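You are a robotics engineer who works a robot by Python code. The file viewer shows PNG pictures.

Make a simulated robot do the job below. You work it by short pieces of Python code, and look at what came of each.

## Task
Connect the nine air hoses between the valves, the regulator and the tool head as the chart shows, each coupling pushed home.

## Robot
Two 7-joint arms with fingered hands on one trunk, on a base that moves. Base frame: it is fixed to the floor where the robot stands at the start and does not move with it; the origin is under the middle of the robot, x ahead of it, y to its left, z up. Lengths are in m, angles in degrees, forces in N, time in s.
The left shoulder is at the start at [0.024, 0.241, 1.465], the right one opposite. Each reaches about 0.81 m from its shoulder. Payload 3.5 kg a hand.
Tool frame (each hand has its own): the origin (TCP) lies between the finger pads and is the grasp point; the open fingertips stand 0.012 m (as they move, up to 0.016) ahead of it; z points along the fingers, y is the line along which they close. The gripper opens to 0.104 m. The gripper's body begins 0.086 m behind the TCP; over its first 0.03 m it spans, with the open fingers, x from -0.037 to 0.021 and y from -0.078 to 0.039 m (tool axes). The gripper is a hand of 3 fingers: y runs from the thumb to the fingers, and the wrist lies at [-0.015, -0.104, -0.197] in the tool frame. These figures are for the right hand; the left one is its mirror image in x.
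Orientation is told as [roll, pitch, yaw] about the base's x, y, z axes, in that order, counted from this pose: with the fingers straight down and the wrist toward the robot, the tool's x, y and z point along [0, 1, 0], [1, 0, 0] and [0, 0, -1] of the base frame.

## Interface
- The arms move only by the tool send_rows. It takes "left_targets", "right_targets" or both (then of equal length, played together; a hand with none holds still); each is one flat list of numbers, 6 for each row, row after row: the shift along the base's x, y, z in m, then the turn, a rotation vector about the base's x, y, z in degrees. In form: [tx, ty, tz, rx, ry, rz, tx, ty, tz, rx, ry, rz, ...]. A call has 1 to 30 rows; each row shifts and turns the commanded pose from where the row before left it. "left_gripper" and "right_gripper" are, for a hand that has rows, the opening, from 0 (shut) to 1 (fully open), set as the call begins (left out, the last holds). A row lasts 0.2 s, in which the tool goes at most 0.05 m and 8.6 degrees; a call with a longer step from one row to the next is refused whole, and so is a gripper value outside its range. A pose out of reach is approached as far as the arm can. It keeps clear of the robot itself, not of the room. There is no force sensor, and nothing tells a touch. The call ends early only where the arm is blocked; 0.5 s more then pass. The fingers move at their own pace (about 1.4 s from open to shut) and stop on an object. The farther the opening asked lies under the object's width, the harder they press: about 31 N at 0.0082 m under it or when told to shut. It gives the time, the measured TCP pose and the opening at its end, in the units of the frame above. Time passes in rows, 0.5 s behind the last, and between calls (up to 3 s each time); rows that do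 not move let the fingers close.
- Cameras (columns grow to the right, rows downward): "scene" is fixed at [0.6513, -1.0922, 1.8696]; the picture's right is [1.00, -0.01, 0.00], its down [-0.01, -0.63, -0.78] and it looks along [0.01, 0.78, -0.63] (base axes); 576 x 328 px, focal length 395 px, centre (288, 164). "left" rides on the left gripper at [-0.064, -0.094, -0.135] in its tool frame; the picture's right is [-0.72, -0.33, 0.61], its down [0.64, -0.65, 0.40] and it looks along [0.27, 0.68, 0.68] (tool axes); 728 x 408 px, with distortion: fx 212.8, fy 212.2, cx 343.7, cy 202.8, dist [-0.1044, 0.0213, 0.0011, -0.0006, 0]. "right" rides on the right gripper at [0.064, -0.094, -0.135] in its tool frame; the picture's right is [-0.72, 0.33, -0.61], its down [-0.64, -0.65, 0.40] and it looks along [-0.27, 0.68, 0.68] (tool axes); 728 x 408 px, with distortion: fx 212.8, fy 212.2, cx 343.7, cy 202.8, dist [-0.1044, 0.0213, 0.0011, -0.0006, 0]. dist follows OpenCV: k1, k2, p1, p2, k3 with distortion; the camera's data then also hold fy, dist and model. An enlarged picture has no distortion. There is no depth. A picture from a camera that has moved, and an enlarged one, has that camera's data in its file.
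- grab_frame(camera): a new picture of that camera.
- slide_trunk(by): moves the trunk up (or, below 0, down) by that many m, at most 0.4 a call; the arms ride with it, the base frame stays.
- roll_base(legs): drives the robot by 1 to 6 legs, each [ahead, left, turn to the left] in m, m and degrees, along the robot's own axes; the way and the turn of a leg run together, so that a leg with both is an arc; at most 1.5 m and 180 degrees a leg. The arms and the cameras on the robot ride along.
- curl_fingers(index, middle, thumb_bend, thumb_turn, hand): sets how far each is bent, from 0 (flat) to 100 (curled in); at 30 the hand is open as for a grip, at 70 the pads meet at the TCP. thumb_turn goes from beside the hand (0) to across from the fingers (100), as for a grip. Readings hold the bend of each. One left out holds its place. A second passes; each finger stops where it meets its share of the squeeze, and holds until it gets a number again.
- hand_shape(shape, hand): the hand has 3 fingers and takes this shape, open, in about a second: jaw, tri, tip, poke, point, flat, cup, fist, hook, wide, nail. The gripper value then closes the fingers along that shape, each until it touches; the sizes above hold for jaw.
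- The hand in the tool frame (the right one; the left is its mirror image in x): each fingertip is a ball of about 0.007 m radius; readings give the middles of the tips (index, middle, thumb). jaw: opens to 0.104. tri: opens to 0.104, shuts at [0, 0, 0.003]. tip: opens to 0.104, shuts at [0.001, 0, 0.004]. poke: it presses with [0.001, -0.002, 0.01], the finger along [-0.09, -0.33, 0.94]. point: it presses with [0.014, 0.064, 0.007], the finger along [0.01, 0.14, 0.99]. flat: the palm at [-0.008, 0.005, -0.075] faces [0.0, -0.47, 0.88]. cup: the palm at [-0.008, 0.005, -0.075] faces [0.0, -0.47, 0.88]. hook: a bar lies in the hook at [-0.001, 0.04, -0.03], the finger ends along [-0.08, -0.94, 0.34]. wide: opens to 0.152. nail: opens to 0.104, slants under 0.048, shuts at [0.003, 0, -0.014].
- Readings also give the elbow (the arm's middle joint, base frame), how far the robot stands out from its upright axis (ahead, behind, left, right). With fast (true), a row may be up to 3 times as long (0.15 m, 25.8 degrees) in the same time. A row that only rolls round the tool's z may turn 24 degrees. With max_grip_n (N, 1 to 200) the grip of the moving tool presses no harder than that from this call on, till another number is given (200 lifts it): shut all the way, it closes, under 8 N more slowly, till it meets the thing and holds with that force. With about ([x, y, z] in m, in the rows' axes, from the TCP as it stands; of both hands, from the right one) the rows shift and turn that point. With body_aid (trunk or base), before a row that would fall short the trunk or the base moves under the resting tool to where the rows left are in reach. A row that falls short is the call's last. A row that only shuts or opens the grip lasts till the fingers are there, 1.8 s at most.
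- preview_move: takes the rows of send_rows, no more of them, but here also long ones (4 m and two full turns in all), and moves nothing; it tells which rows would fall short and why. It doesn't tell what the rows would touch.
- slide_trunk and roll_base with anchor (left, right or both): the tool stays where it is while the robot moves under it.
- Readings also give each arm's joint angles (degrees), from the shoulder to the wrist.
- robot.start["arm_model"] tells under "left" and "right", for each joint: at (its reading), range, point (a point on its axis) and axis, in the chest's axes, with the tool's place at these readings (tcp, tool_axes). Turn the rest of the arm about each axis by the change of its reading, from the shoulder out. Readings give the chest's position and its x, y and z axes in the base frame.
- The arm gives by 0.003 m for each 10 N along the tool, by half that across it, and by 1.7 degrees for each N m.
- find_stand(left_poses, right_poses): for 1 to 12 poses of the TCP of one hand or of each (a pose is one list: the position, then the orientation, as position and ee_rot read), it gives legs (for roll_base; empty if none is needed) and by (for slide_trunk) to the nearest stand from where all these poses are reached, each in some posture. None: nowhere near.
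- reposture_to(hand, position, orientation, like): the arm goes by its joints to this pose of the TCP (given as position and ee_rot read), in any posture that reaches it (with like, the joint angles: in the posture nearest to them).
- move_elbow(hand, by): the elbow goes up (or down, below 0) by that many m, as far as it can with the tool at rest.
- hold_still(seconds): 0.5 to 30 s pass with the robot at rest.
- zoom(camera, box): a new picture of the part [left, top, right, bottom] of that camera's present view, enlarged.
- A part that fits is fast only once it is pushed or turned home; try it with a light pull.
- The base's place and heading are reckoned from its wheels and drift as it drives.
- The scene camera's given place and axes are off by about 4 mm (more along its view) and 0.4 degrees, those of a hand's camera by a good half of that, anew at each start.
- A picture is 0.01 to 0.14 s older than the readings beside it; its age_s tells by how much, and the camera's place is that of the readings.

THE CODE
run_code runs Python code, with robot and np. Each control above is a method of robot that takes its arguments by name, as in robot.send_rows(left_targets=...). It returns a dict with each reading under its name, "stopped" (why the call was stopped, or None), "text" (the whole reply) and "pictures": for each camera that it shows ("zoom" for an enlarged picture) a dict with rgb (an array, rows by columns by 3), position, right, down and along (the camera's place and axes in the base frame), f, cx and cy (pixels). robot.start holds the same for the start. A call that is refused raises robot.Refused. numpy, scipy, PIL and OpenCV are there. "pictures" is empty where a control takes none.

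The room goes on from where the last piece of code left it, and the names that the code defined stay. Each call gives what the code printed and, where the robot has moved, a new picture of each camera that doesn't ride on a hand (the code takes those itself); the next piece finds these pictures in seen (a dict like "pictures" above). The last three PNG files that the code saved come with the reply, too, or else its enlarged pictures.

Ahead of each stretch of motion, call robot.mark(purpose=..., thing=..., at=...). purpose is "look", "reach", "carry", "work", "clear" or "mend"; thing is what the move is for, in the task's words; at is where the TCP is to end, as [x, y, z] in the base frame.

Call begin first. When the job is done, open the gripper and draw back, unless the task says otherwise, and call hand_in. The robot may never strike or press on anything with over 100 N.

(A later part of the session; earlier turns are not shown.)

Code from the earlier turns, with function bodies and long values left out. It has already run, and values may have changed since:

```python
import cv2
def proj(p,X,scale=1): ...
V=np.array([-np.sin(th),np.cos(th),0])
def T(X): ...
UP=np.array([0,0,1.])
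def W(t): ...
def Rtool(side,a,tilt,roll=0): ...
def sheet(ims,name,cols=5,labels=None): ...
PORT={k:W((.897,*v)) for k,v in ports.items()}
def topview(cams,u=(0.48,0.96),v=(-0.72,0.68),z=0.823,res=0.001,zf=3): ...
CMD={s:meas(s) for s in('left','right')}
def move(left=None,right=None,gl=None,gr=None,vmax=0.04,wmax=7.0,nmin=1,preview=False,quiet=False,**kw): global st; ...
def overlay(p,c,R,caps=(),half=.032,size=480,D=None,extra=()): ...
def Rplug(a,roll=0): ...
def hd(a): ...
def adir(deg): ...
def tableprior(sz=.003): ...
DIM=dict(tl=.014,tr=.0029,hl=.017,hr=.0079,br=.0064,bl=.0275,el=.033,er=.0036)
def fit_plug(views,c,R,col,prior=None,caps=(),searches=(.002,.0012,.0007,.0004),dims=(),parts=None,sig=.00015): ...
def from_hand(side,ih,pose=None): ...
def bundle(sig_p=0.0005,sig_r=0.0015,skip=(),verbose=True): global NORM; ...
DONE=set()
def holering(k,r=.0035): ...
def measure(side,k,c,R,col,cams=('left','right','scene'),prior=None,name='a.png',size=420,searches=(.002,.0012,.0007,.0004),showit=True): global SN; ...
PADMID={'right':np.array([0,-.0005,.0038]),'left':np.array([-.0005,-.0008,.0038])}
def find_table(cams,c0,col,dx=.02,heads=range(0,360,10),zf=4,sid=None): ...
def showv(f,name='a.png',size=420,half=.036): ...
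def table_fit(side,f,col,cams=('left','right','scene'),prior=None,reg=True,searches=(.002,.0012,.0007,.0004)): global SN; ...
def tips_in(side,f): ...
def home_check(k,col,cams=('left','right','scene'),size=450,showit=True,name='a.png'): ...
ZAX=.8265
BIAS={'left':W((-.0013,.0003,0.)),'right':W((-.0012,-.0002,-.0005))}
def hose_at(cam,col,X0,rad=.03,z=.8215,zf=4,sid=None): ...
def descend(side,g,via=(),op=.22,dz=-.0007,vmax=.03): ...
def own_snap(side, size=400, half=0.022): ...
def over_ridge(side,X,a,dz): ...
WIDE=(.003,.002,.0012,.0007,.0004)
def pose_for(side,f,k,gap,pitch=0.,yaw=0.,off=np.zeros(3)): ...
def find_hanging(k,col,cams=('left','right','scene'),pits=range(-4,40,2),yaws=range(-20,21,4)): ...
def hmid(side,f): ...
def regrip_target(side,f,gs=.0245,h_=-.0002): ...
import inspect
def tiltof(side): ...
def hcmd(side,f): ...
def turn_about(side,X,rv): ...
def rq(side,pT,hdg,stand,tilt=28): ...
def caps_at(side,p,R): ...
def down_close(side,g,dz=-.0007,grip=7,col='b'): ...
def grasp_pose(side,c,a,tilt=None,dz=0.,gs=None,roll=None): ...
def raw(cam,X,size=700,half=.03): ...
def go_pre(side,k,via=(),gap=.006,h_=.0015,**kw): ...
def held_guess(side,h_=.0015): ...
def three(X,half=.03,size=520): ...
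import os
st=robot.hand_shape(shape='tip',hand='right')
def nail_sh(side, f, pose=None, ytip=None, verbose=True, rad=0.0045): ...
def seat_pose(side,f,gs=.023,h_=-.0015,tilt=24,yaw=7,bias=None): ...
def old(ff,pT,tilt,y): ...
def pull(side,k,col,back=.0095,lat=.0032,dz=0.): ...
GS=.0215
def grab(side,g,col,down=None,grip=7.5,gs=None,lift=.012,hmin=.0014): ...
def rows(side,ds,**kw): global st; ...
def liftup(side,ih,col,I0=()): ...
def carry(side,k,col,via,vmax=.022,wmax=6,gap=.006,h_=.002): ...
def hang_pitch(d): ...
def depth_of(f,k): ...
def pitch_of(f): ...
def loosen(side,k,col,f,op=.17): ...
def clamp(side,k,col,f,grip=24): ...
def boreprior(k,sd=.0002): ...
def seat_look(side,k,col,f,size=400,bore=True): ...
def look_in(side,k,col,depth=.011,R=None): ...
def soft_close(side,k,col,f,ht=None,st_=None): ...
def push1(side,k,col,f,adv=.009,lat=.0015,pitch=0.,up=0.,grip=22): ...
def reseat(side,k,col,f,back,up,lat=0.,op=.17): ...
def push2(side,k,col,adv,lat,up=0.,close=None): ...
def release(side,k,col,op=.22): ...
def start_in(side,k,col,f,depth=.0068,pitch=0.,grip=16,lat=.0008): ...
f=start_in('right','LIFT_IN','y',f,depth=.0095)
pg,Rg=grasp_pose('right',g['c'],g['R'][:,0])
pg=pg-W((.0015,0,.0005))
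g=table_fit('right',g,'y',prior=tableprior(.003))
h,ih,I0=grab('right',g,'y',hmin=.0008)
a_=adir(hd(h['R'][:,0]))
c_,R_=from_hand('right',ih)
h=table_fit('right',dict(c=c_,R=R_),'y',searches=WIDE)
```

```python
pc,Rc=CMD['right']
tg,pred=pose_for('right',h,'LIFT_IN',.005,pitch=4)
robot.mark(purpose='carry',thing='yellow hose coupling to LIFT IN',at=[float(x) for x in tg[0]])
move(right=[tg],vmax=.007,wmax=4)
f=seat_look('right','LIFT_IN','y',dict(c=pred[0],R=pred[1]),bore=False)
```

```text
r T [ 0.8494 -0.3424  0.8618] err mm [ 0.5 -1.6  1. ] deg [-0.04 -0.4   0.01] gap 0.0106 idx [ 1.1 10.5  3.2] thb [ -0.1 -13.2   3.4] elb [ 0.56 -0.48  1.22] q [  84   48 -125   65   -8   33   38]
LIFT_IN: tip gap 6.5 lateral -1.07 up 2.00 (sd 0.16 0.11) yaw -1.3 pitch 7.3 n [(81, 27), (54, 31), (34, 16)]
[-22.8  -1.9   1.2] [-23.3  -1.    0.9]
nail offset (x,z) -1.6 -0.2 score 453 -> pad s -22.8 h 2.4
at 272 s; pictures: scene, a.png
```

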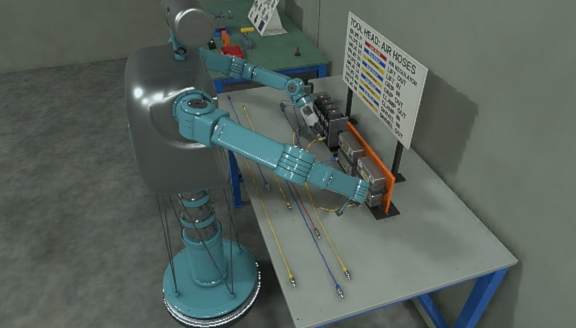

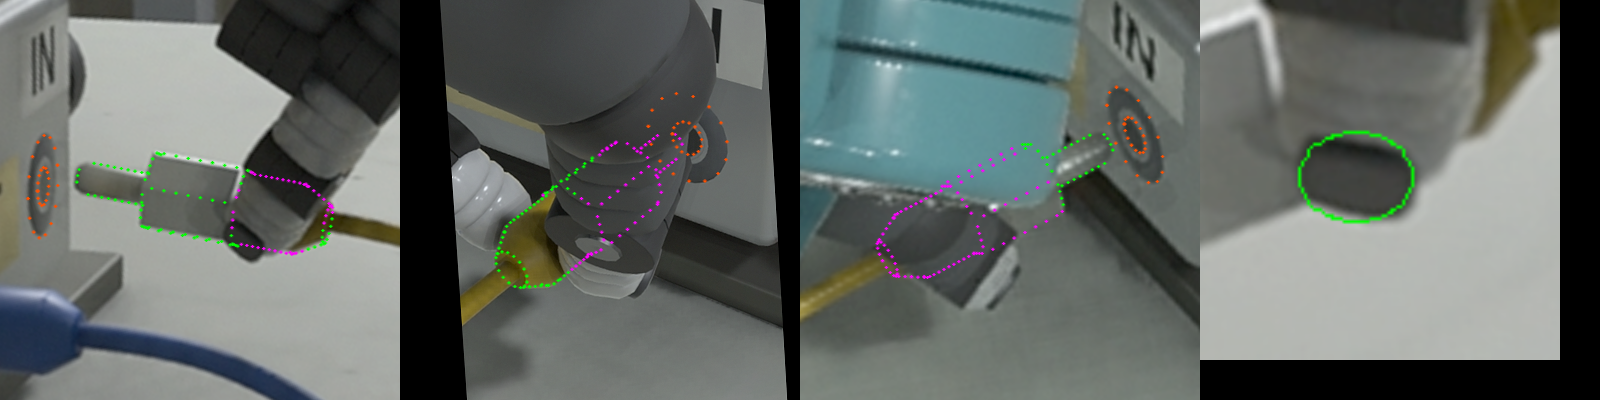

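```python
def tip_err(f,k):
    e=f['c']+f['R'][:,0]*DIM['tl']-PORT[k]; return np.array([-(e@NORM),e@np.cross(UP,NORM),e[2]])*1000
def to_mouth(side,k,col,f,gap=.0015,pitch=3.5):
    t1,pred=pose_for(side,f,k,gap,pitch=pitch)
    robot.mark(purpose='work',thing={'y':'yellow','b':'blue','r':'red'}[col]+' hose coupling into '+k.replace('_',' '),at=[float(x) for x in t1[0]+NORM*.015])
    move(**{side:[t1]},vmax=.003,wmax=2.5)
    return seat_look(side,k,col,dict(c=pred[0],R=pred[1]),bore=False)
def start_in(side,k,col,f,depth=.005,pitch=4.):
    g0=tip_err(f,k)[0]/1000
    t1,_=pose_for(side,f,k,max(g0-.001,0),pitch=pitch,off=UP*.0001); t2,pred=pose_for(side,f,k,-depth,pitch=pitch,off=UP*.0001)
    move(**{side:[t1,t2]},vmax=.0022,wmax=2)
    a=pred[1][:,0]
    return seat_look(side,k,col,dict(c=PORT[k]+a*(.0038-DIM['tl']),R=pred[1]))
f=to_mouth('right','LIFT_IN','y',f)
e=tip_err(f,'LIFT_IN')
if np.hypot(*e[1:])<1.2: f=start_in('right','LIFT_IN','y',f)
```

```text
r T [ 0.8548 -0.3406  0.8613] err mm [ 0.7 -0.  -0. ] deg [-0.16 -0.29 -0.32] gap 0.0106 idx [ 1.1 10.5  3.2] thb [ -0.1 -13.2   3.4] elb [ 0.57 -0.46  1.22] q [  85   44 -127   59   -8   39   42]
LIFT_IN: tip gap 1.5 lateral 1.51 up -0.13 (sd 0.20 0.11) yaw 2.3 pitch 2.6 n [(85, 38), (52, 36), (12, 7)]
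[-23.1  -0.5  -0.2] [-23.4  -1.1   0.5]
nail offset (x,z) -1.0 -1.6 score 441 -> pad s -23.0 h 1.9
at 273 s; pictures: scene, a.png
```

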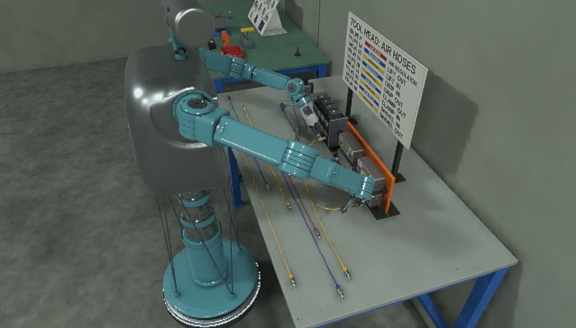

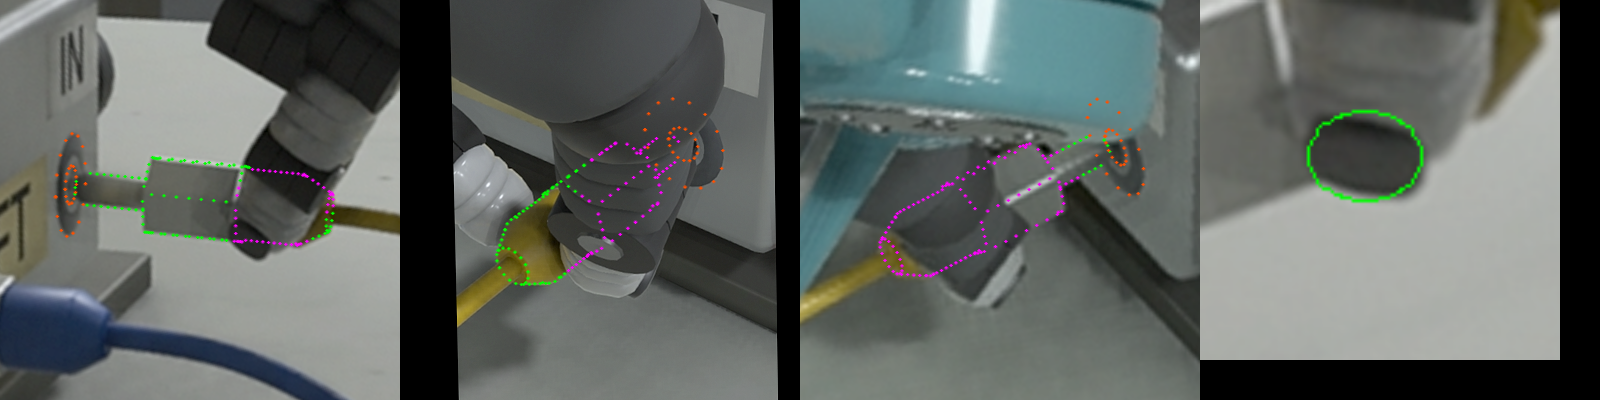

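```python
src=inspect.getsource(fit_plug).replace("            if sr>.0008: v&=~np.isin(part,['tipend'])","""            if '_teal' not in p:
                I_=p['rgb'].astype(np.int16); p['_teal']=cv2.dilate(cv2.erode(((I_[...,1]-I_[...,0]>14)&(I_[...,2]-I_[...,0]>14)&(np.abs(I_[...,2]-I_[...,1])<22)).astype(np.uint8),np.ones((3,3))),np.ones((7,7)))
            v&=p['_teal'][np.clip(uv[:,1],0,H-1).astype(int),np.clip(uv[:,0],0,Wd-1).astype(int)]==0
            if sr>.0008: v&=~np.isin(part,['tipend'])""")
fit_plug_src=src; exec(src)
a=NORM*np.cos(.05)+UP*np.sin(.05); R0=Rplug(a,np.arctan2(f['R'][2,1],f['R'][2,2])); c0=PORT['LIFT_IN']-NORM*.0015-a*.014
f=measure('right','LIFT_IN',c0,R0,'y',size=400,showit=False,searches=(.0012,.0007,.0004))
X=PORT['LIFT_IN']-NORM*.006
def rawo(q,f,X,half=.014,size=560,k=None):
    d=X-q['position']; d/=np.linalg.norm(d); r=np.cross(d,UP); r/=np.linalg.norm(r); up=np.cross(r,d)
    s=np.linspace(-half,half,size); G=X+s[None,:,None]*r-s[:,None,None]*up
    uv=proj(q,G.reshape(-1,3)).reshape(size,size,2).astype(np.float32); im=cv2.remap(q['rgb'],uv[...,0],uv[...,1],cv2.INTER_CUBIC)
    def px(P):
        P=np.atleast_2d(P); w=P-q['position']; w=w/(w@d)[:,None]*np.linalg.norm(X-q['position']); return np.stack([w@r,-(w@up)],1)/half*size/2+size/2
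    for p_ in px(np.array([PORT[k]-NORM*t for t in np.arange(0,.03,.001)])): cv2.circle(im,(int(p_[0]),int(p_[1])),1,(255,0,0),-1)
    for p_ in px(np.array([f['c']+f['R'][:,0]*t for t in np.arange(-.01,.0141,.001)])): cv2.circle(im,(int(p_[0]),int(p_[1])),1,(0,255,0),-1)
    for p_ in px(np.array(holering(k))): cv2.circle(im,(int(p_[0]),int(p_[1])),1,(255,128,0),-1)
    return im
sheet([rawo(q,f,X,k='LIFT_IN',size=500) for q in f['vs']],'a.png',3)
```

```text
LIFT_IN: tip gap 1.6 lateral 1.70 up -0.17 (sd 0.20 0.11) yaw 2.7 pitch 2.5 n [(86, 34), (52, 36), (8, 5)]
at 273 s; pictures: a.png
```

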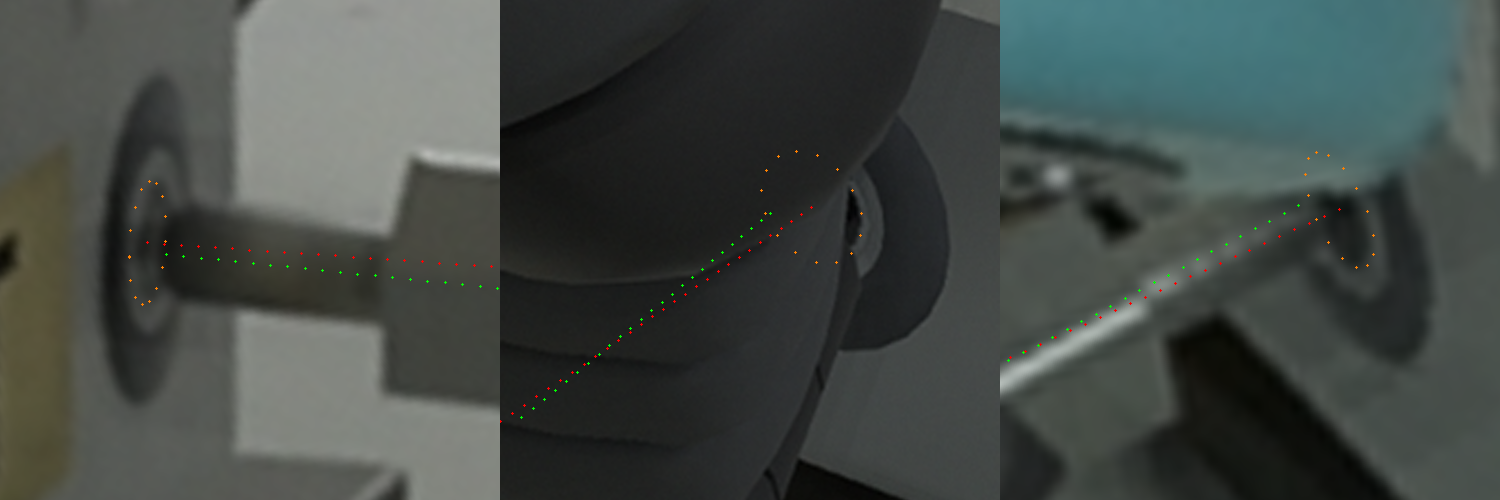

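```python
ff=dict(f); ff['R']=Rplug(adir(hd(NORM)+1.5)*np.cos(.045)+UP*np.sin(.045),np.arctan2(f['R'][2,1],f['R'][2,2])); ff['c']=PORT['LIFT_IN']-NORM*.0016+V*.0012-UP*.0002-ff['R'][:,0]*.014
f=start_in('right','LIFT_IN','y',ff)
```

```text
r T [ 0.8588 -0.3402  0.8599] err mm [-1.8  0.6 -0.8] deg [-0.01 -0.06 -0.34] gap 0.0103 idx [ 1.1 10.5  3.2] thb [ -0.2 -12.3   2.5] elb [ 0.57 -0.46  1.21] q [  84   44 -126   59   -8   37   42]
LIFT_IN: tip gap -2.8 lateral -0.03 up 0.19 (sd 0.16 0.10) yaw 1.0 pitch 6.8 n [(82, 40), (41, 31), (4, 3)]
[-23.7   0.3   2.5] [-21.1  -0.6   1.9]
nail offset (x,z) -1.8 -1.4 score 446 -> pad s -22.4 h 3.0
at 274 s; pictures: scene, a.png
```

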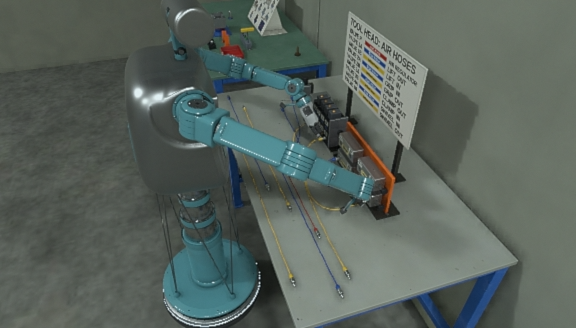

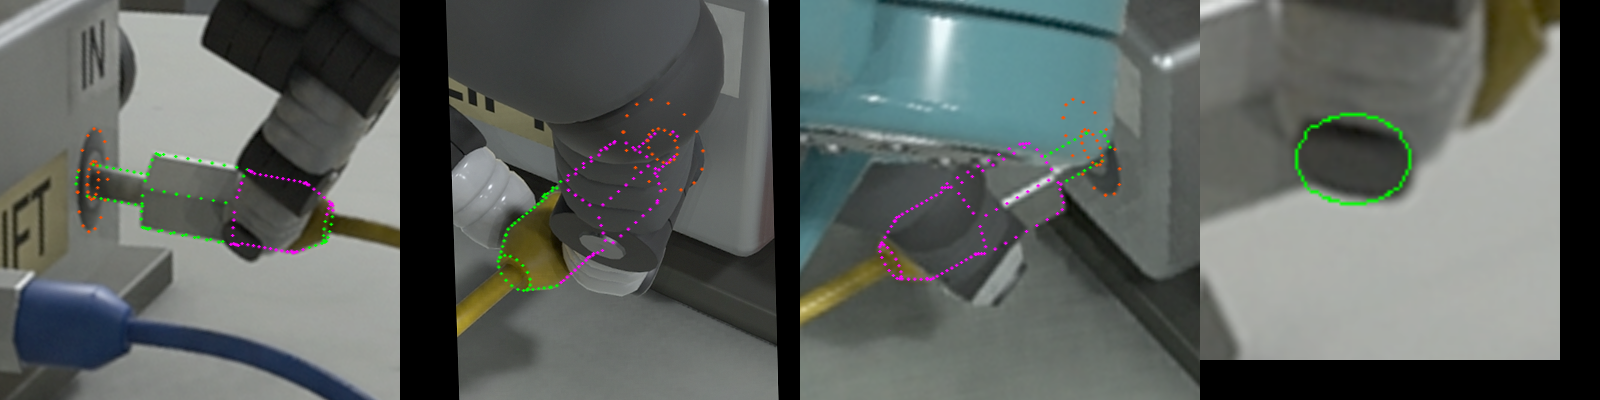

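```python
def loosen(side,k,col,f,op=.17,ht=0.,st_=-21.5):
    pc,Rc=CMD[side]; m=1 if side=='right' else -1; d=depth_of(f,k); hp=np.interp(d*1000,[2.5,3.5,6.1,8.7,10],[10.,6.7,4.6,2.1,1.2])
    drop=max(0,np.radians(hp-pitch_of(f)))*(.0345-d/2); lag=np.clip((hcmd(side,f)[0]-f['nail'][0])/1000,0,.002)
    Rn=Rtool(side,adir(hd(NORM)+7*m),23+hp)
    X=pc+Rc@PADMID[side]-UP*(drop+(f['nail'][2]-ht)/1000)+NORM*((st_-f['nail'][0])/1000+.0013-lag)
    move(**{side:[(pc-NORM*lag*.5,Rc)],'g'+side[0]:op},max_grip_n=200,quiet=True)
    move(**{side:[(X-Rn@PADMID[side],Rn)]},vmax=.004,wmax=4)
    a=NORM*np.cos(np.radians(hp))+UP*np.sin(np.radians(hp))
    return seat_look(side,k,col,dict(c=PORT[k]+a*(d-DIM['tl']),R=Rplug(a,np.arctan2(f['R'][2,1],f['R'][2,2]))))
f=loosen('right','LIFT_IN','y',f)
```

```text
r T [ 0.8621 -0.3399  0.8561] err mm [ 1.   1.  -0.1] deg [ 0.12 -0.13  0.05] gap 0.0171 idx [ 0.7 15.9  3.1] thb [  0.2 -16.6   2.7] elb [ 0.56 -0.47  1.2 ] q [  80   46 -120   59   -8   38   31]
LIFT_IN: tip gap -2.7 lateral -0.02 up 0.34 (sd 0.15 0.10) yaw 0.8 pitch 9.8 n [(74, 39), (60, 33), (4, 2)]
[-20.    0.9  -1.4] [-20.7  -0.8  -0.8]
nail offset (x,z) -0.6 -1.0 score 540 -> pad s -22.4 h 0.1
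at 276 s; pictures: scene, a.png
```

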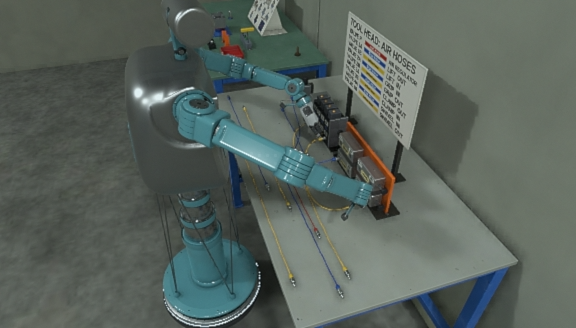

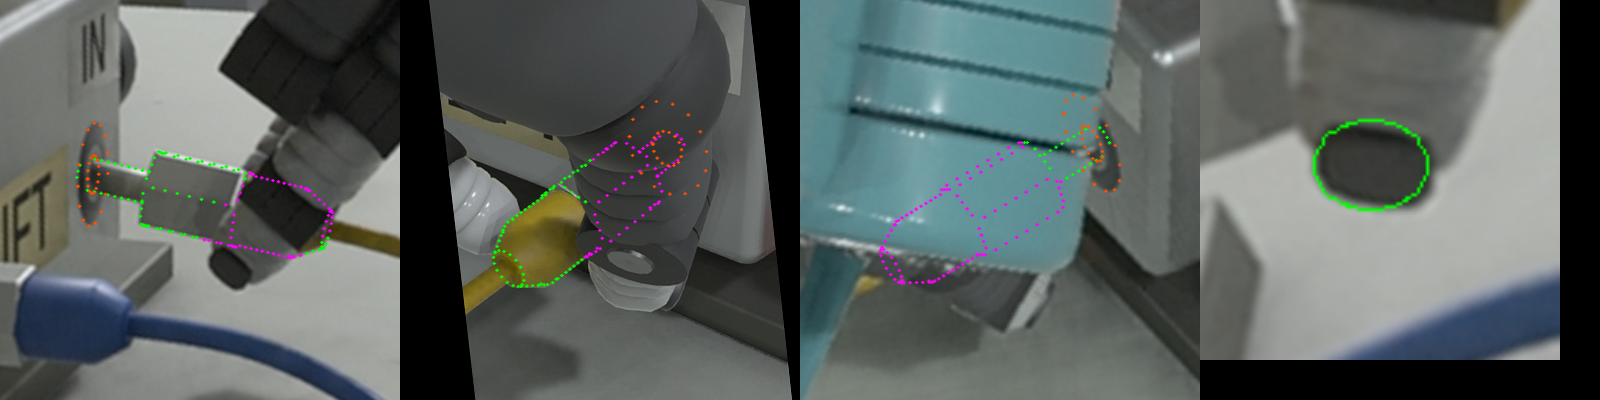

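```python
f=soft_close('right','LIFT_IN','y',f,ht=.4,st_=-22.2)
print('closed',f['nail'])
if -4<f['nail'][2]<1.8 and f['n'][0][1]>20: f=push1('right','LIFT_IN','y',f,adv=.012,up=0.)
```

```text
shift [0.1 0.  0.3]
r T [ 0.8623 -0.3401  0.8564] err mm [1.2 0.9 0.2] deg [ 0.12 -0.13 -0.25] gap 0.0089 idx [ 0.8 10.7  4.2] thb [  0.3 -12.1   2.4] elb [ 0.56 -0.47  1.2 ] q [  80   46 -120   59   -8   38   31]
LIFT_IN: tip gap -2.4 lateral -0.05 up 0.22 (sd 0.17 0.10) yaw 0.9 pitch 9.9 n [(76, 37), (47, 35)]
[-19.5   0.8  -0.9] [-20.4  -0.7  -0.7]
nail offset (x,z) -0.6 -1.2 score 490 -> pad s -21.3 h 0.5
closed [-21.2984  17.7087   0.5215]
r T [ 0.8694 -0.3417  0.8622] err mm [-3.6  0.2 -0.2] deg [ 0.15  0.32 -0.01] gap 0.0082 idx [ 0.8 10.7  4.2] thb [  2.  -11.3   3. ] elb [ 0.59 -0.43  1.2 ] q [  82   37 -125   44   -8   51   43]
LIFT_IN: tip gap -8.9 lateral -0.13 up 0.27 (sd 0.25 0.12) yaw 0.2 pitch 0.8 n [(78, 37), (47, 33), (6, 5)]
[-18.6  -0.9  -0.1] [-15.   -2.   -0.3]
nail offset (x,z) -0.6 -0.4 score 484 -> pad s -20.4 h 0.0
at 280 s; pictures: scene, a.png
```

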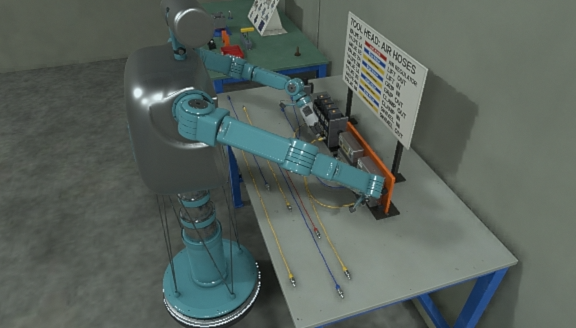

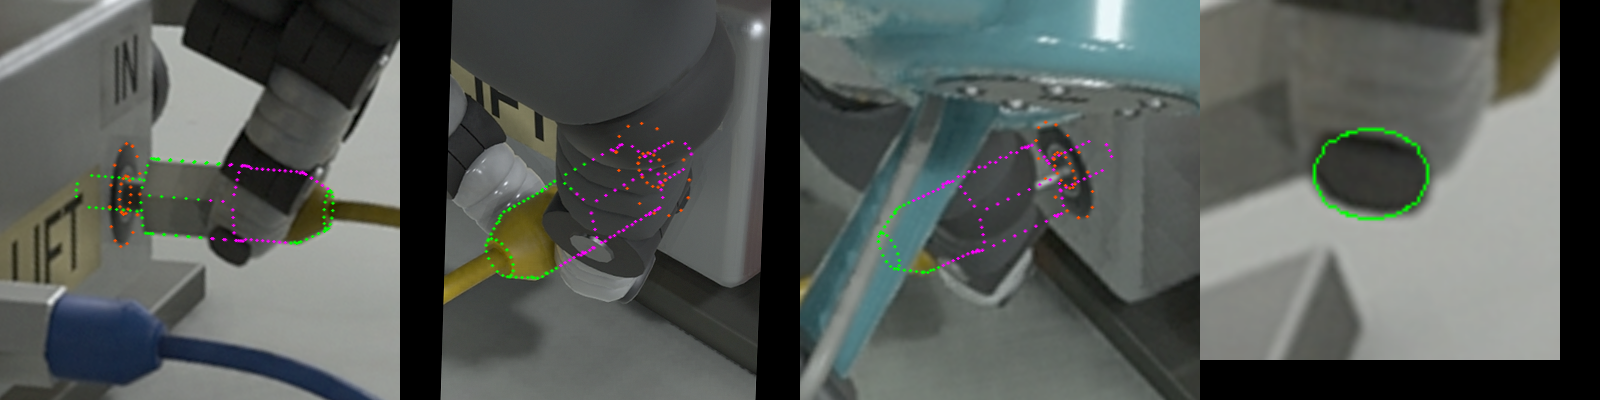

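```python
f=push2('right','LIFT_IN','y',.0075,.0012,up=.0004)
if depth_of(f,'LIFT_IN')>.013: f=pull('right','LIFT_IN','y',back=.0105,lat=.003)
```

```text
r T [ 0.8753 -0.3407  0.8625] err mm [-5.2  2.5 -0.3] deg [0.24 0.43 0.2 ] gap 0.0084 idx [ 0.8 10.7  4.2] thb [ 2.  -9.7  1.8] elb [ 0.59 -0.42  1.19] q [  80   35 -124   39   -8   54   43]
LIFT_IN: tip gap -16.4 lateral 0.20 up 0.39 (sd 0.32 0.17) yaw -1.1 pitch 0.5 n [(77, 21), (36, 29)]
[-20.1  -1.5  -0.8] [-14.9  -4.2  -0.2]
nail offset (x,z) -0.8 -0.8 score 490 -> pad s -22.3 h 0.5
r T [ 0.8721 -0.3416  0.861 ] err mm [ 2.1 -1.5 -1.8] deg [ 0.09 -0.09 -0.51] gap 0.0083 idx [ 2.  11.4  4.4] thb [ -0.7 -12.7   2.8] elb [ 0.59 -0.43  1.2 ] q [  82   38 -125   45   -8   50   43]
LIFT_IN: tip gap -13.4 lateral 0.57 up -0.13 (sd 0.29 0.16) yaw 2.3 pitch -2.6 n [(70, 21), (49, 29), (8, 2)]
[-20.9  -0.6  -3.9] [-22.5   0.4  -1.5]
nail offset (x,z) 0.2 -2.2 score 516 -> pad s -22.9 h -1.5
at 281 s; pictures: scene, a.png
```

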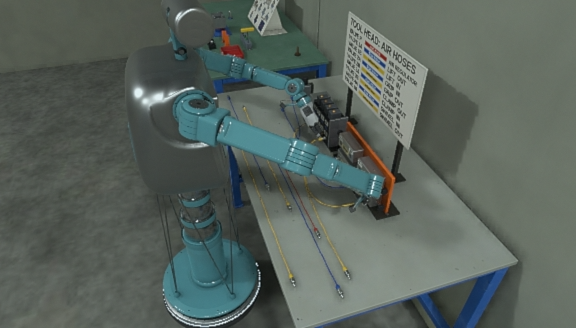

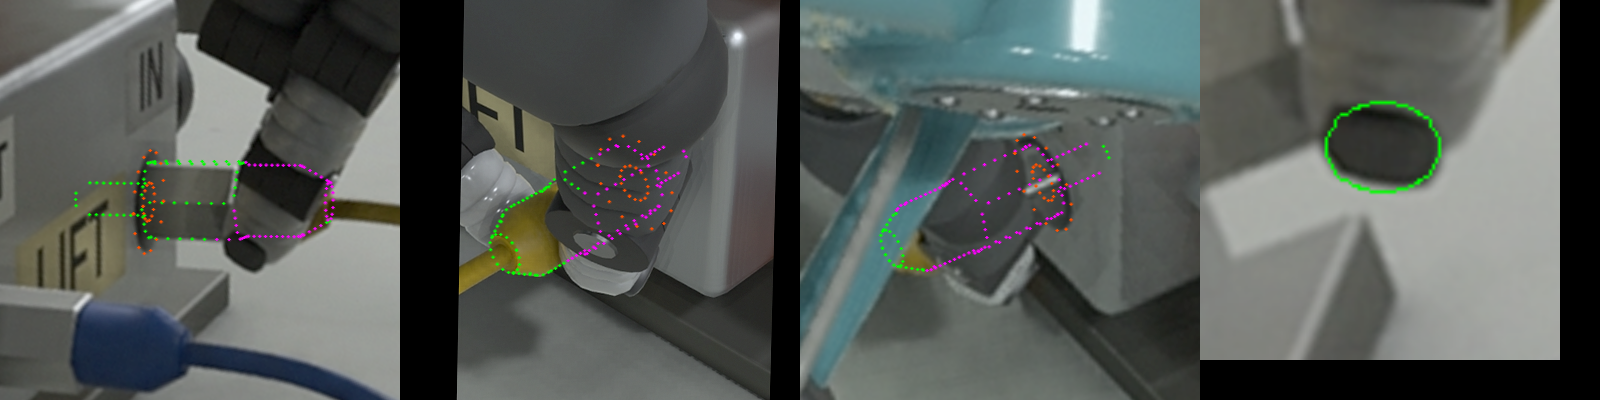

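```python
DONE.add('LIFT_IN')
wr=release('right','LIFT_IN','y'); move(right=wr,vmax=.015)
ims=topview(['left','right','scene'],u=(.48,.94),v=(-.72,.68),res=.001)
sheet(ims,'a.png',1)
def verify(k,col,cams=('left','right','scene')):
    c=PORT[k]-NORM*.0004
    h=measure('left',k,c,Rplug(NORM),col,cams=cams,prior=boreprior(k,.0003),showit=False,size=350); return h['ims']
sheet(verify('LIFT_IN','y')+verify('LIFT_OUT','b'),'b.png',3)
```

```text
r T [ 0.8568 -0.3402  0.8912] err mm [ 0.8 -0.1  0.4] deg [-0.    0.   -0.06] gap 0.0227 idx [ 0.6 18.4  3.7] thb [ -0.3 -20.1   3. ] elb [ 0.56 -0.47  1.24] q [  91   47 -129   68  -12   34   49]
LIFT_IN: tip gap -13.7 lateral -0.29 up 0.21 (sd 0.17 0.11) yaw 0.4 pitch -0.8 n [(119, 61), (53, 32), (92, 35)]
LIFT_OUT: tip gap -13.7 lateral 0.18 up 0.27 (sd 0.26 0.13) yaw 0.1 pitch 0.5 n [(118, 71), (66, 41)]
at 284 s; pictures: scene, a.png, b.png
```

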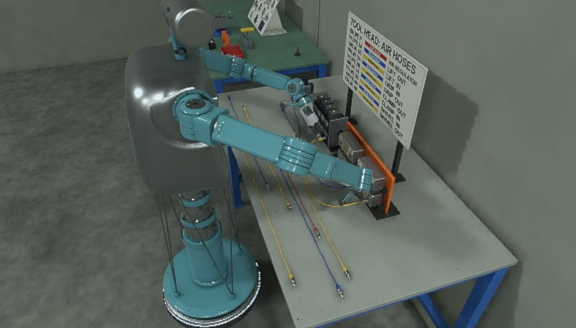

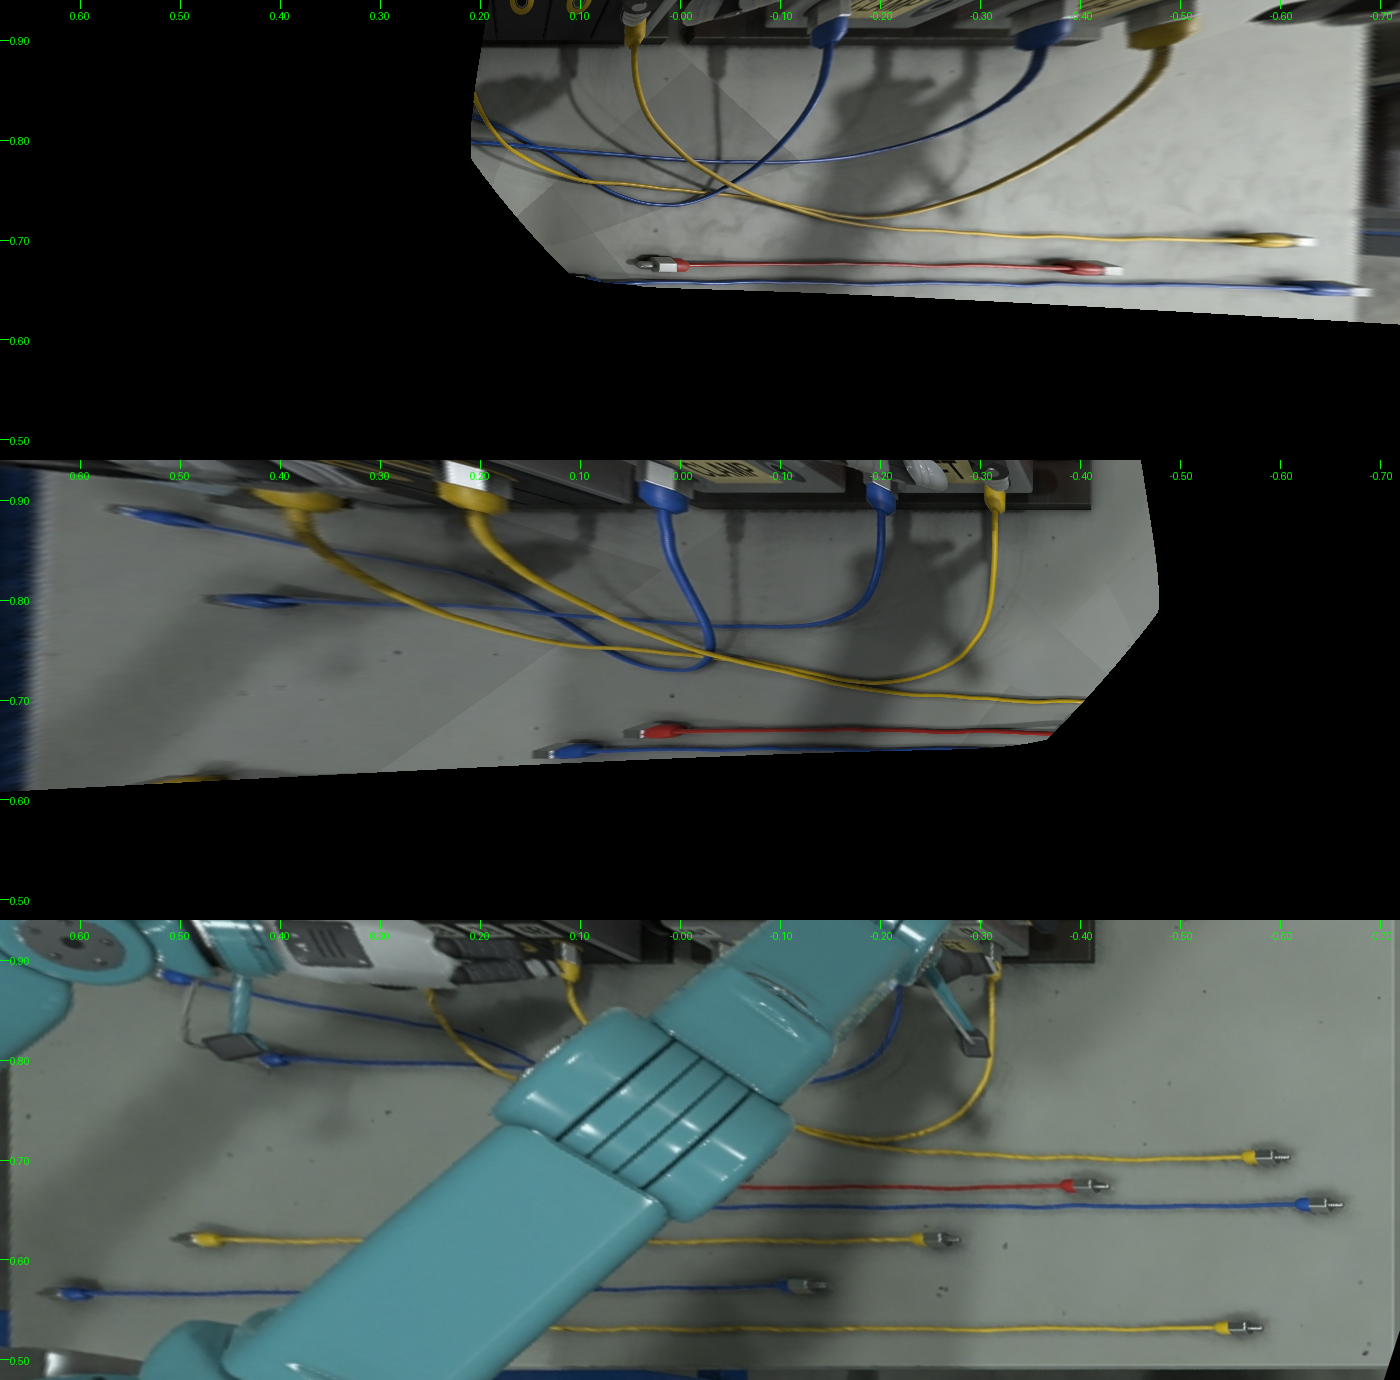

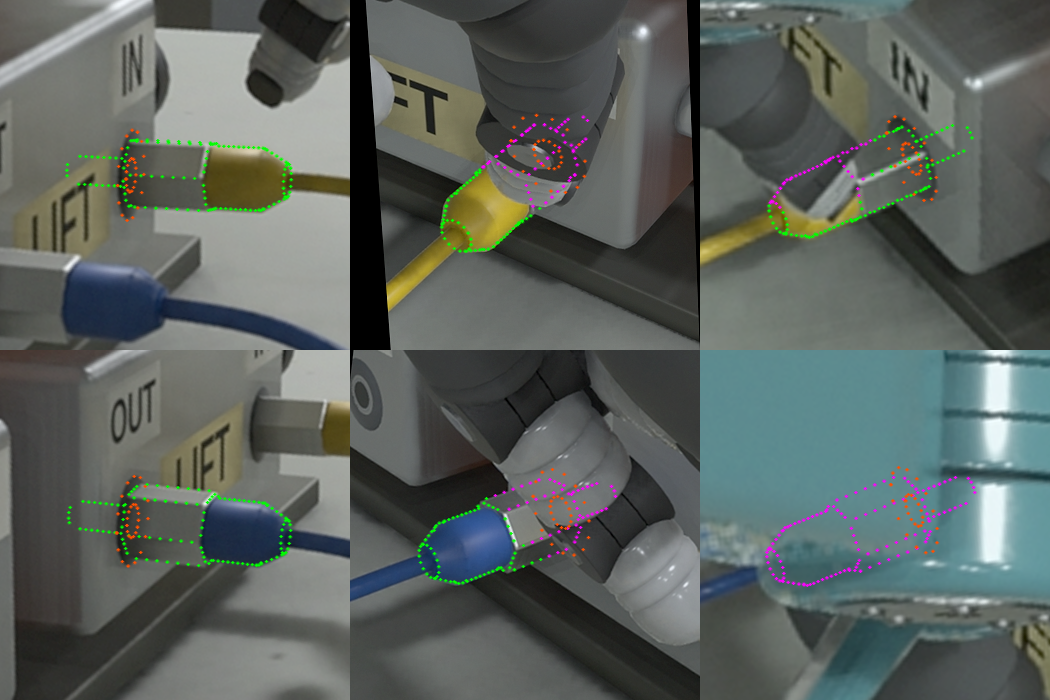

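```python
NAME={'y':'yellow','b':'blue','r':'red'}
def reach(side,g,col,k,via,op=.2,hov=.018,vmax=.035,other=None):
    pg,Rg=grasp_pose(side,g['c'],g['R'][:,0]); pg=pg-BIAS[side]
    robot.mark(purpose='reach',thing=NAME[col]+' hose coupling for '+k.replace('_',' '),at=[float(x) for x in pg])
    kw={side:list(via)+[(pg+UP*(hov+.014),Rg),(pg+UP*hov,Rg)],'g'+side[0]:op}
    if other: kw['left' if side=='right' else 'right']=other
    move(**kw,vmax=vmax,max_grip_n=200)
    h=table_fit(side,g,col,prior=tableprior(.0012),searches=WIDE); print(hcmd(side,h),hmid(side,h)); showv(h,'a.png',size=450); return h
gB2=find_table(('right',),W((0.657,0.091,ZAX)),'b',dx=.012,heads=range(78,103,4),zf=6)
gB2=reach('left',gB2,'b','valve 4A',[(W((0.78,0.08,0.90)),Rtool('left',adir(40),28))])
```

```text
coarse 10.1 c [0.6573 0.1193 0.8261] head 85.2 pitch 0.9 roll -1.1 n [(99, 26)] sd [0.61 1.6  0.38]
l T [0.6546 0.0963 0.8508] err mm [-2.5  0.3  0.5] deg [-0.01 -0.1  -0.1 ] gap 0.0195 idx [-0.8 17.6  3.2] thb [ -0.6 -19.    2.9] elb [0.44 0.29 1.  ] q [  22   20  -67  114  -23 -104   46]
c [0.6566 0.1132 0.8257] head 87.8 pitch -2.8 roll -0.1 n [(88, 58), (98, 32)] sd [0.07 0.09 0.08] [array([-17.7, -16.3,  21.9]), array([-16. ,  20.3,  21.6])]
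[-16.4   0.5  20.5] [-16.3   2.   21.2]
at 287 s; pictures: scene, a.png
```

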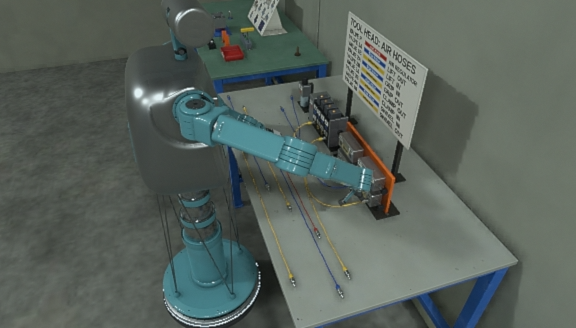

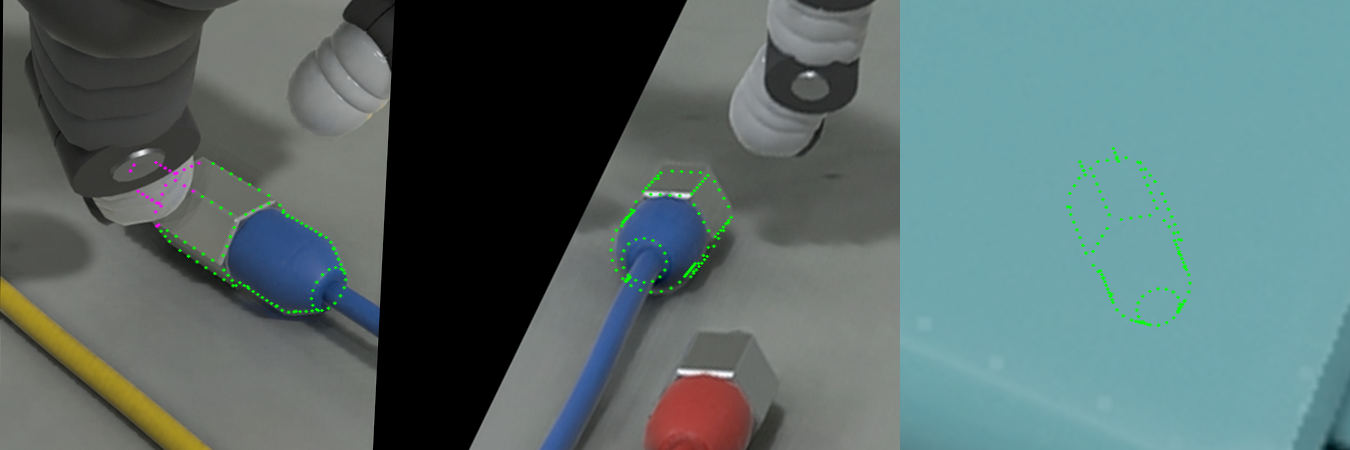

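```python
def held(side,h):
    ft=np.array(st[side+'_fingertips']); d=np.linalg.norm(ft[0]-ft[2]); print('tips apart %.1f'%(d*1000)); return .0195<d<.028
h,ih,I0=grab('left',gB2,'b',hmin=.0012)
h=liftup('left',ih,'b',I0); os.replace('a.png','b.png')
if held('left',h):
    BIAS['left']=W((-.002,.0008,.0))
    f=carry('left','4A','b',[(W((0.695,0.09,0.89)),Rtool('left',adir(68),28)),(W((0.785,0.08,0.925)),Rtool('left',adir(25),28))])
```

```text
shift [  1.8  -6.2 -19.5]
l T [0.6576 0.0921 0.8314] err mm [-1.3  2.2  0.6] deg [ 0.1  -0.    0.14] gap 0.0195 idx [-0.8 17.6  3.2] thb [  0.9 -18.8   2.7] elb [0.44 0.27 0.99] q [  21   17  -67  109  -24 -103   48]
l T [0.6582 0.0919 0.8317] err mm [-0.8  2.   0.9] deg [ 0.19 -0.31  0.05] gap 0.0068 idx [-0.4 10.6  5.4] thb [  0.3 -11.6   3.5] elb [0.44 0.27 0.99] q [  21   17  -67  109  -25 -102   49]
c [0.6589 0.1145 0.8264] head 88.2 pitch 0.2 roll 1.3 n [(44, 35), (59, 16)] sd [0.15 0.09 0.16] [array([-21. , -10.9,   0.3]), array([-21.1,  11.4,   1.8])]
l T [0.6572 0.0918 0.8437] err mm [-1.7  1.9 -0.2] deg [-0.1   0.    0.04] gap 0.0065 idx [-1.6 11.   4.2] thb [  2.3 -12.8   2.9] elb [0.44 0.27 0.99] q [  22   17  -66  111  -24 -104   47]
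c [0.6563 0.114  0.837 ] head 88.9 pitch 2.5 roll 13.3 n [(52, 35), (64, 27)] sd [0.12 0.09 0.15] [array([-21.2, -12.8,   3.5]), array([-17.8,  11. ,   5.9])]
[-20.2  -1.    4.1]
tips apart 24.2
l T [0.8533 0.0711 0.9206] err mm [-2.1  1.3  0.9] deg [0.   0.1  0.24] gap 0.0073 idx [-1.6 11.   4.2] thb [  1.4 -10.8   3.2] elb [0.56 0.36 1.13] q [ 61  34 -71  85  75 -42 -58]
4A: tip gap 6.5 lateral 0.06 up 0.43 (sd 0.26 0.10) yaw -0.0 pitch 2.3 n [(46, 23), (86, 51), (55, 33)]
[-21.8   0.9   4.8] [-20.9  -0.1   2.9]
nail offset (x,z) 1.0 1.0 score 484 -> pad s -19.6 h 3.4
at 295 s; pictures: scene, b.png, a.png
```

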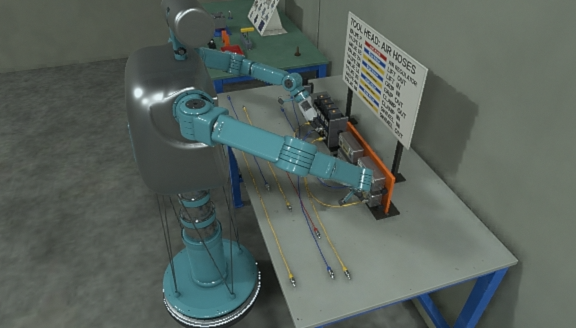

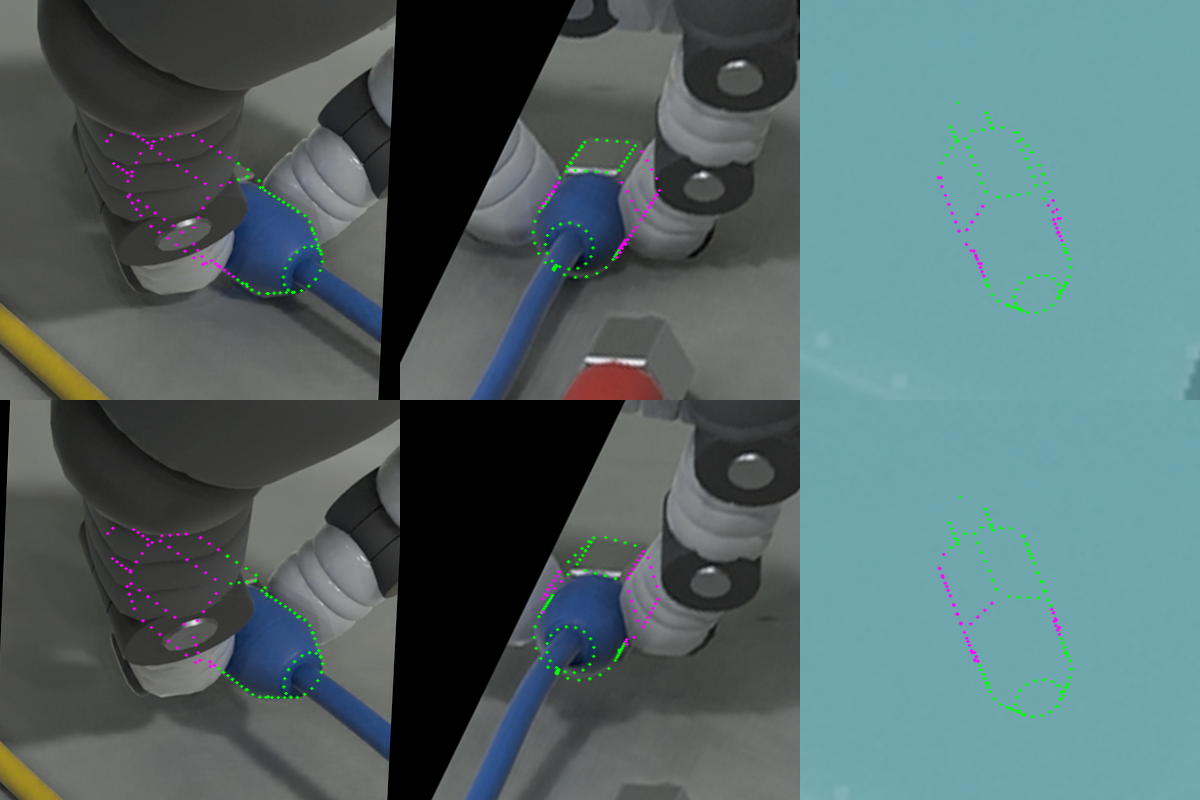

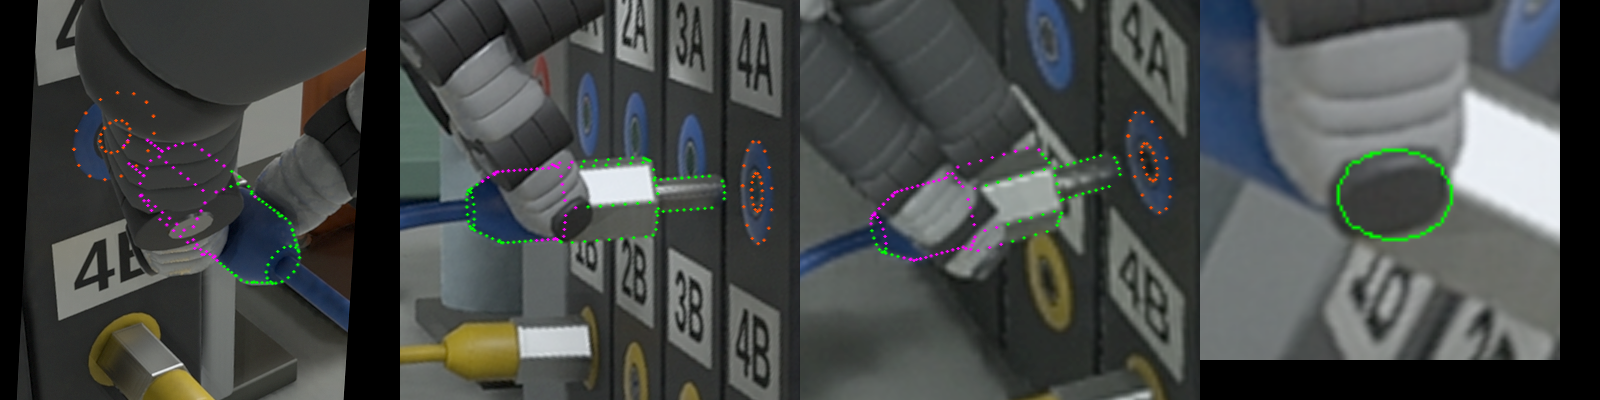

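```python
def start_in(side,k,col,f,depth=.0052,pitch=3.):
    g0=tip_err(f,k)[0]/1000
    t1,_=pose_for(side,f,k,min(max(g0-.001,0),.002),pitch=pitch,off=UP*.0002); t2,pred=pose_for(side,f,k,-depth,pitch=pitch,off=UP*.0002)
    robot.mark(purpose='work',thing=NAME[col]+' hose coupling into '+k.replace('_',' '),at=[float(x) for x in t2[0]+NORM*.009])
    move(**{side:[t1,t2]},vmax=.0026,wmax=2)
    a=pred[1][:,0]
    return seat_look(side,k,col,dict(c=PORT[k]+a*(.0033-DIM['tl']),R=pred[1]))
f=start_in('left','4A','b',f); os.replace('a.png','b.png')
if depth_of(f,'4A')>.0026 and f['n'][1][1]>22: f=loosen('left','4A','b',f,ht=.4)
```

```text
l T [0.8641 0.0704 0.9191] err mm [-3.   0.8  0.1] deg [ 0.    0.05 -0.06] gap 0.0072 idx [-0.4  8.4  3. ] thb [ -0.3 -10.8   3.2] elb [0.57 0.35 1.14] q [ 61  33 -71  82  77 -42 -62]
4A: tip gap -1.1 lateral 0.07 up 0.20 (sd 0.18 0.14) yaw 4.5 pitch 3.4 n [(43, 5), (93, 14), (55, 8)]
[-18.3   2.1   3.4] [-16.7   2.3   3. ]
nail offset (x,z) 0.8 -0.4 score 438 -> pad s -18.3 h 3.9
at 297 s; pictures: scene, b.png
```

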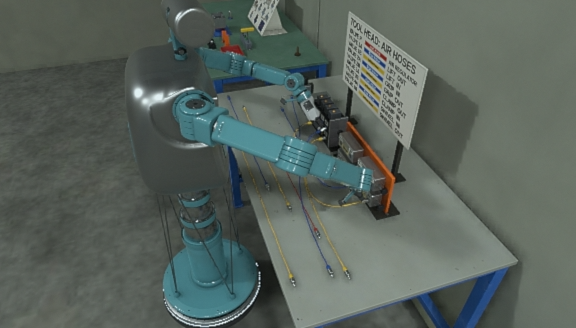

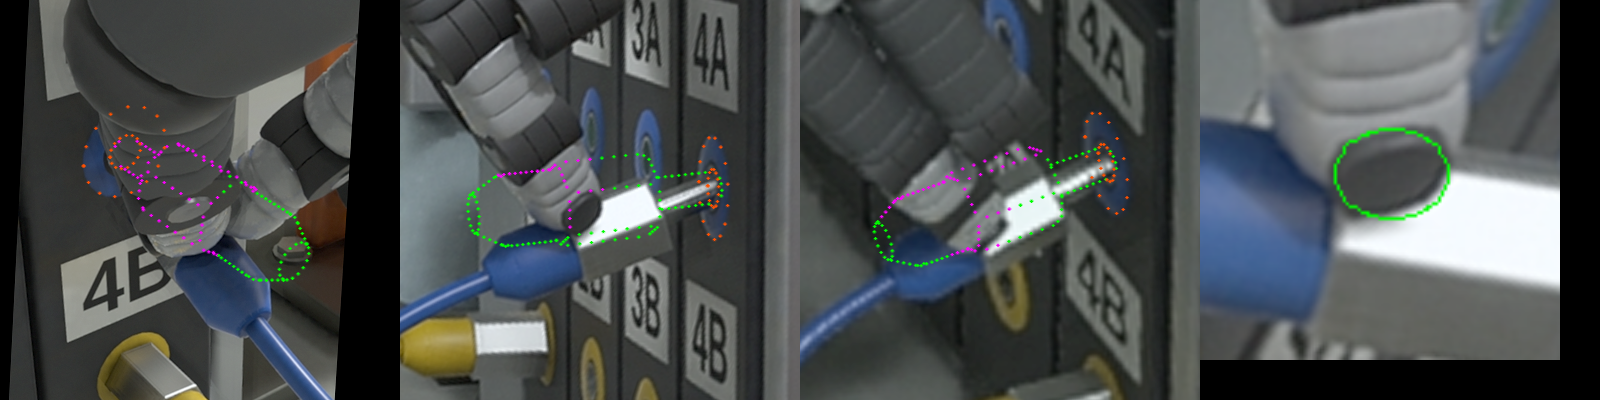

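```python
c_,R_=find_hanging('4A','b',pits=range(8,26,2),yaws=range(-12,13,3))
f=measure('left','4A',c_,R_,'b',size=520,searches=WIDE); print(hmid('left',f),tips_in('left',f))
```

```text
hang 37.4 (22, -3, 0.0025)
4A: tip gap -2.3 lateral 0.10 up 0.64 (sd 0.25 0.11) yaw -1.7 pitch 20.0 n [(52, 27), (105, 59), (84, 35)]
[-17.3  -1.5  12.5] [array([-17.1, -10.7,  13.2]), array([-17.5,   8.4,  13.2])]
at 297 s; pictures: a.png
```

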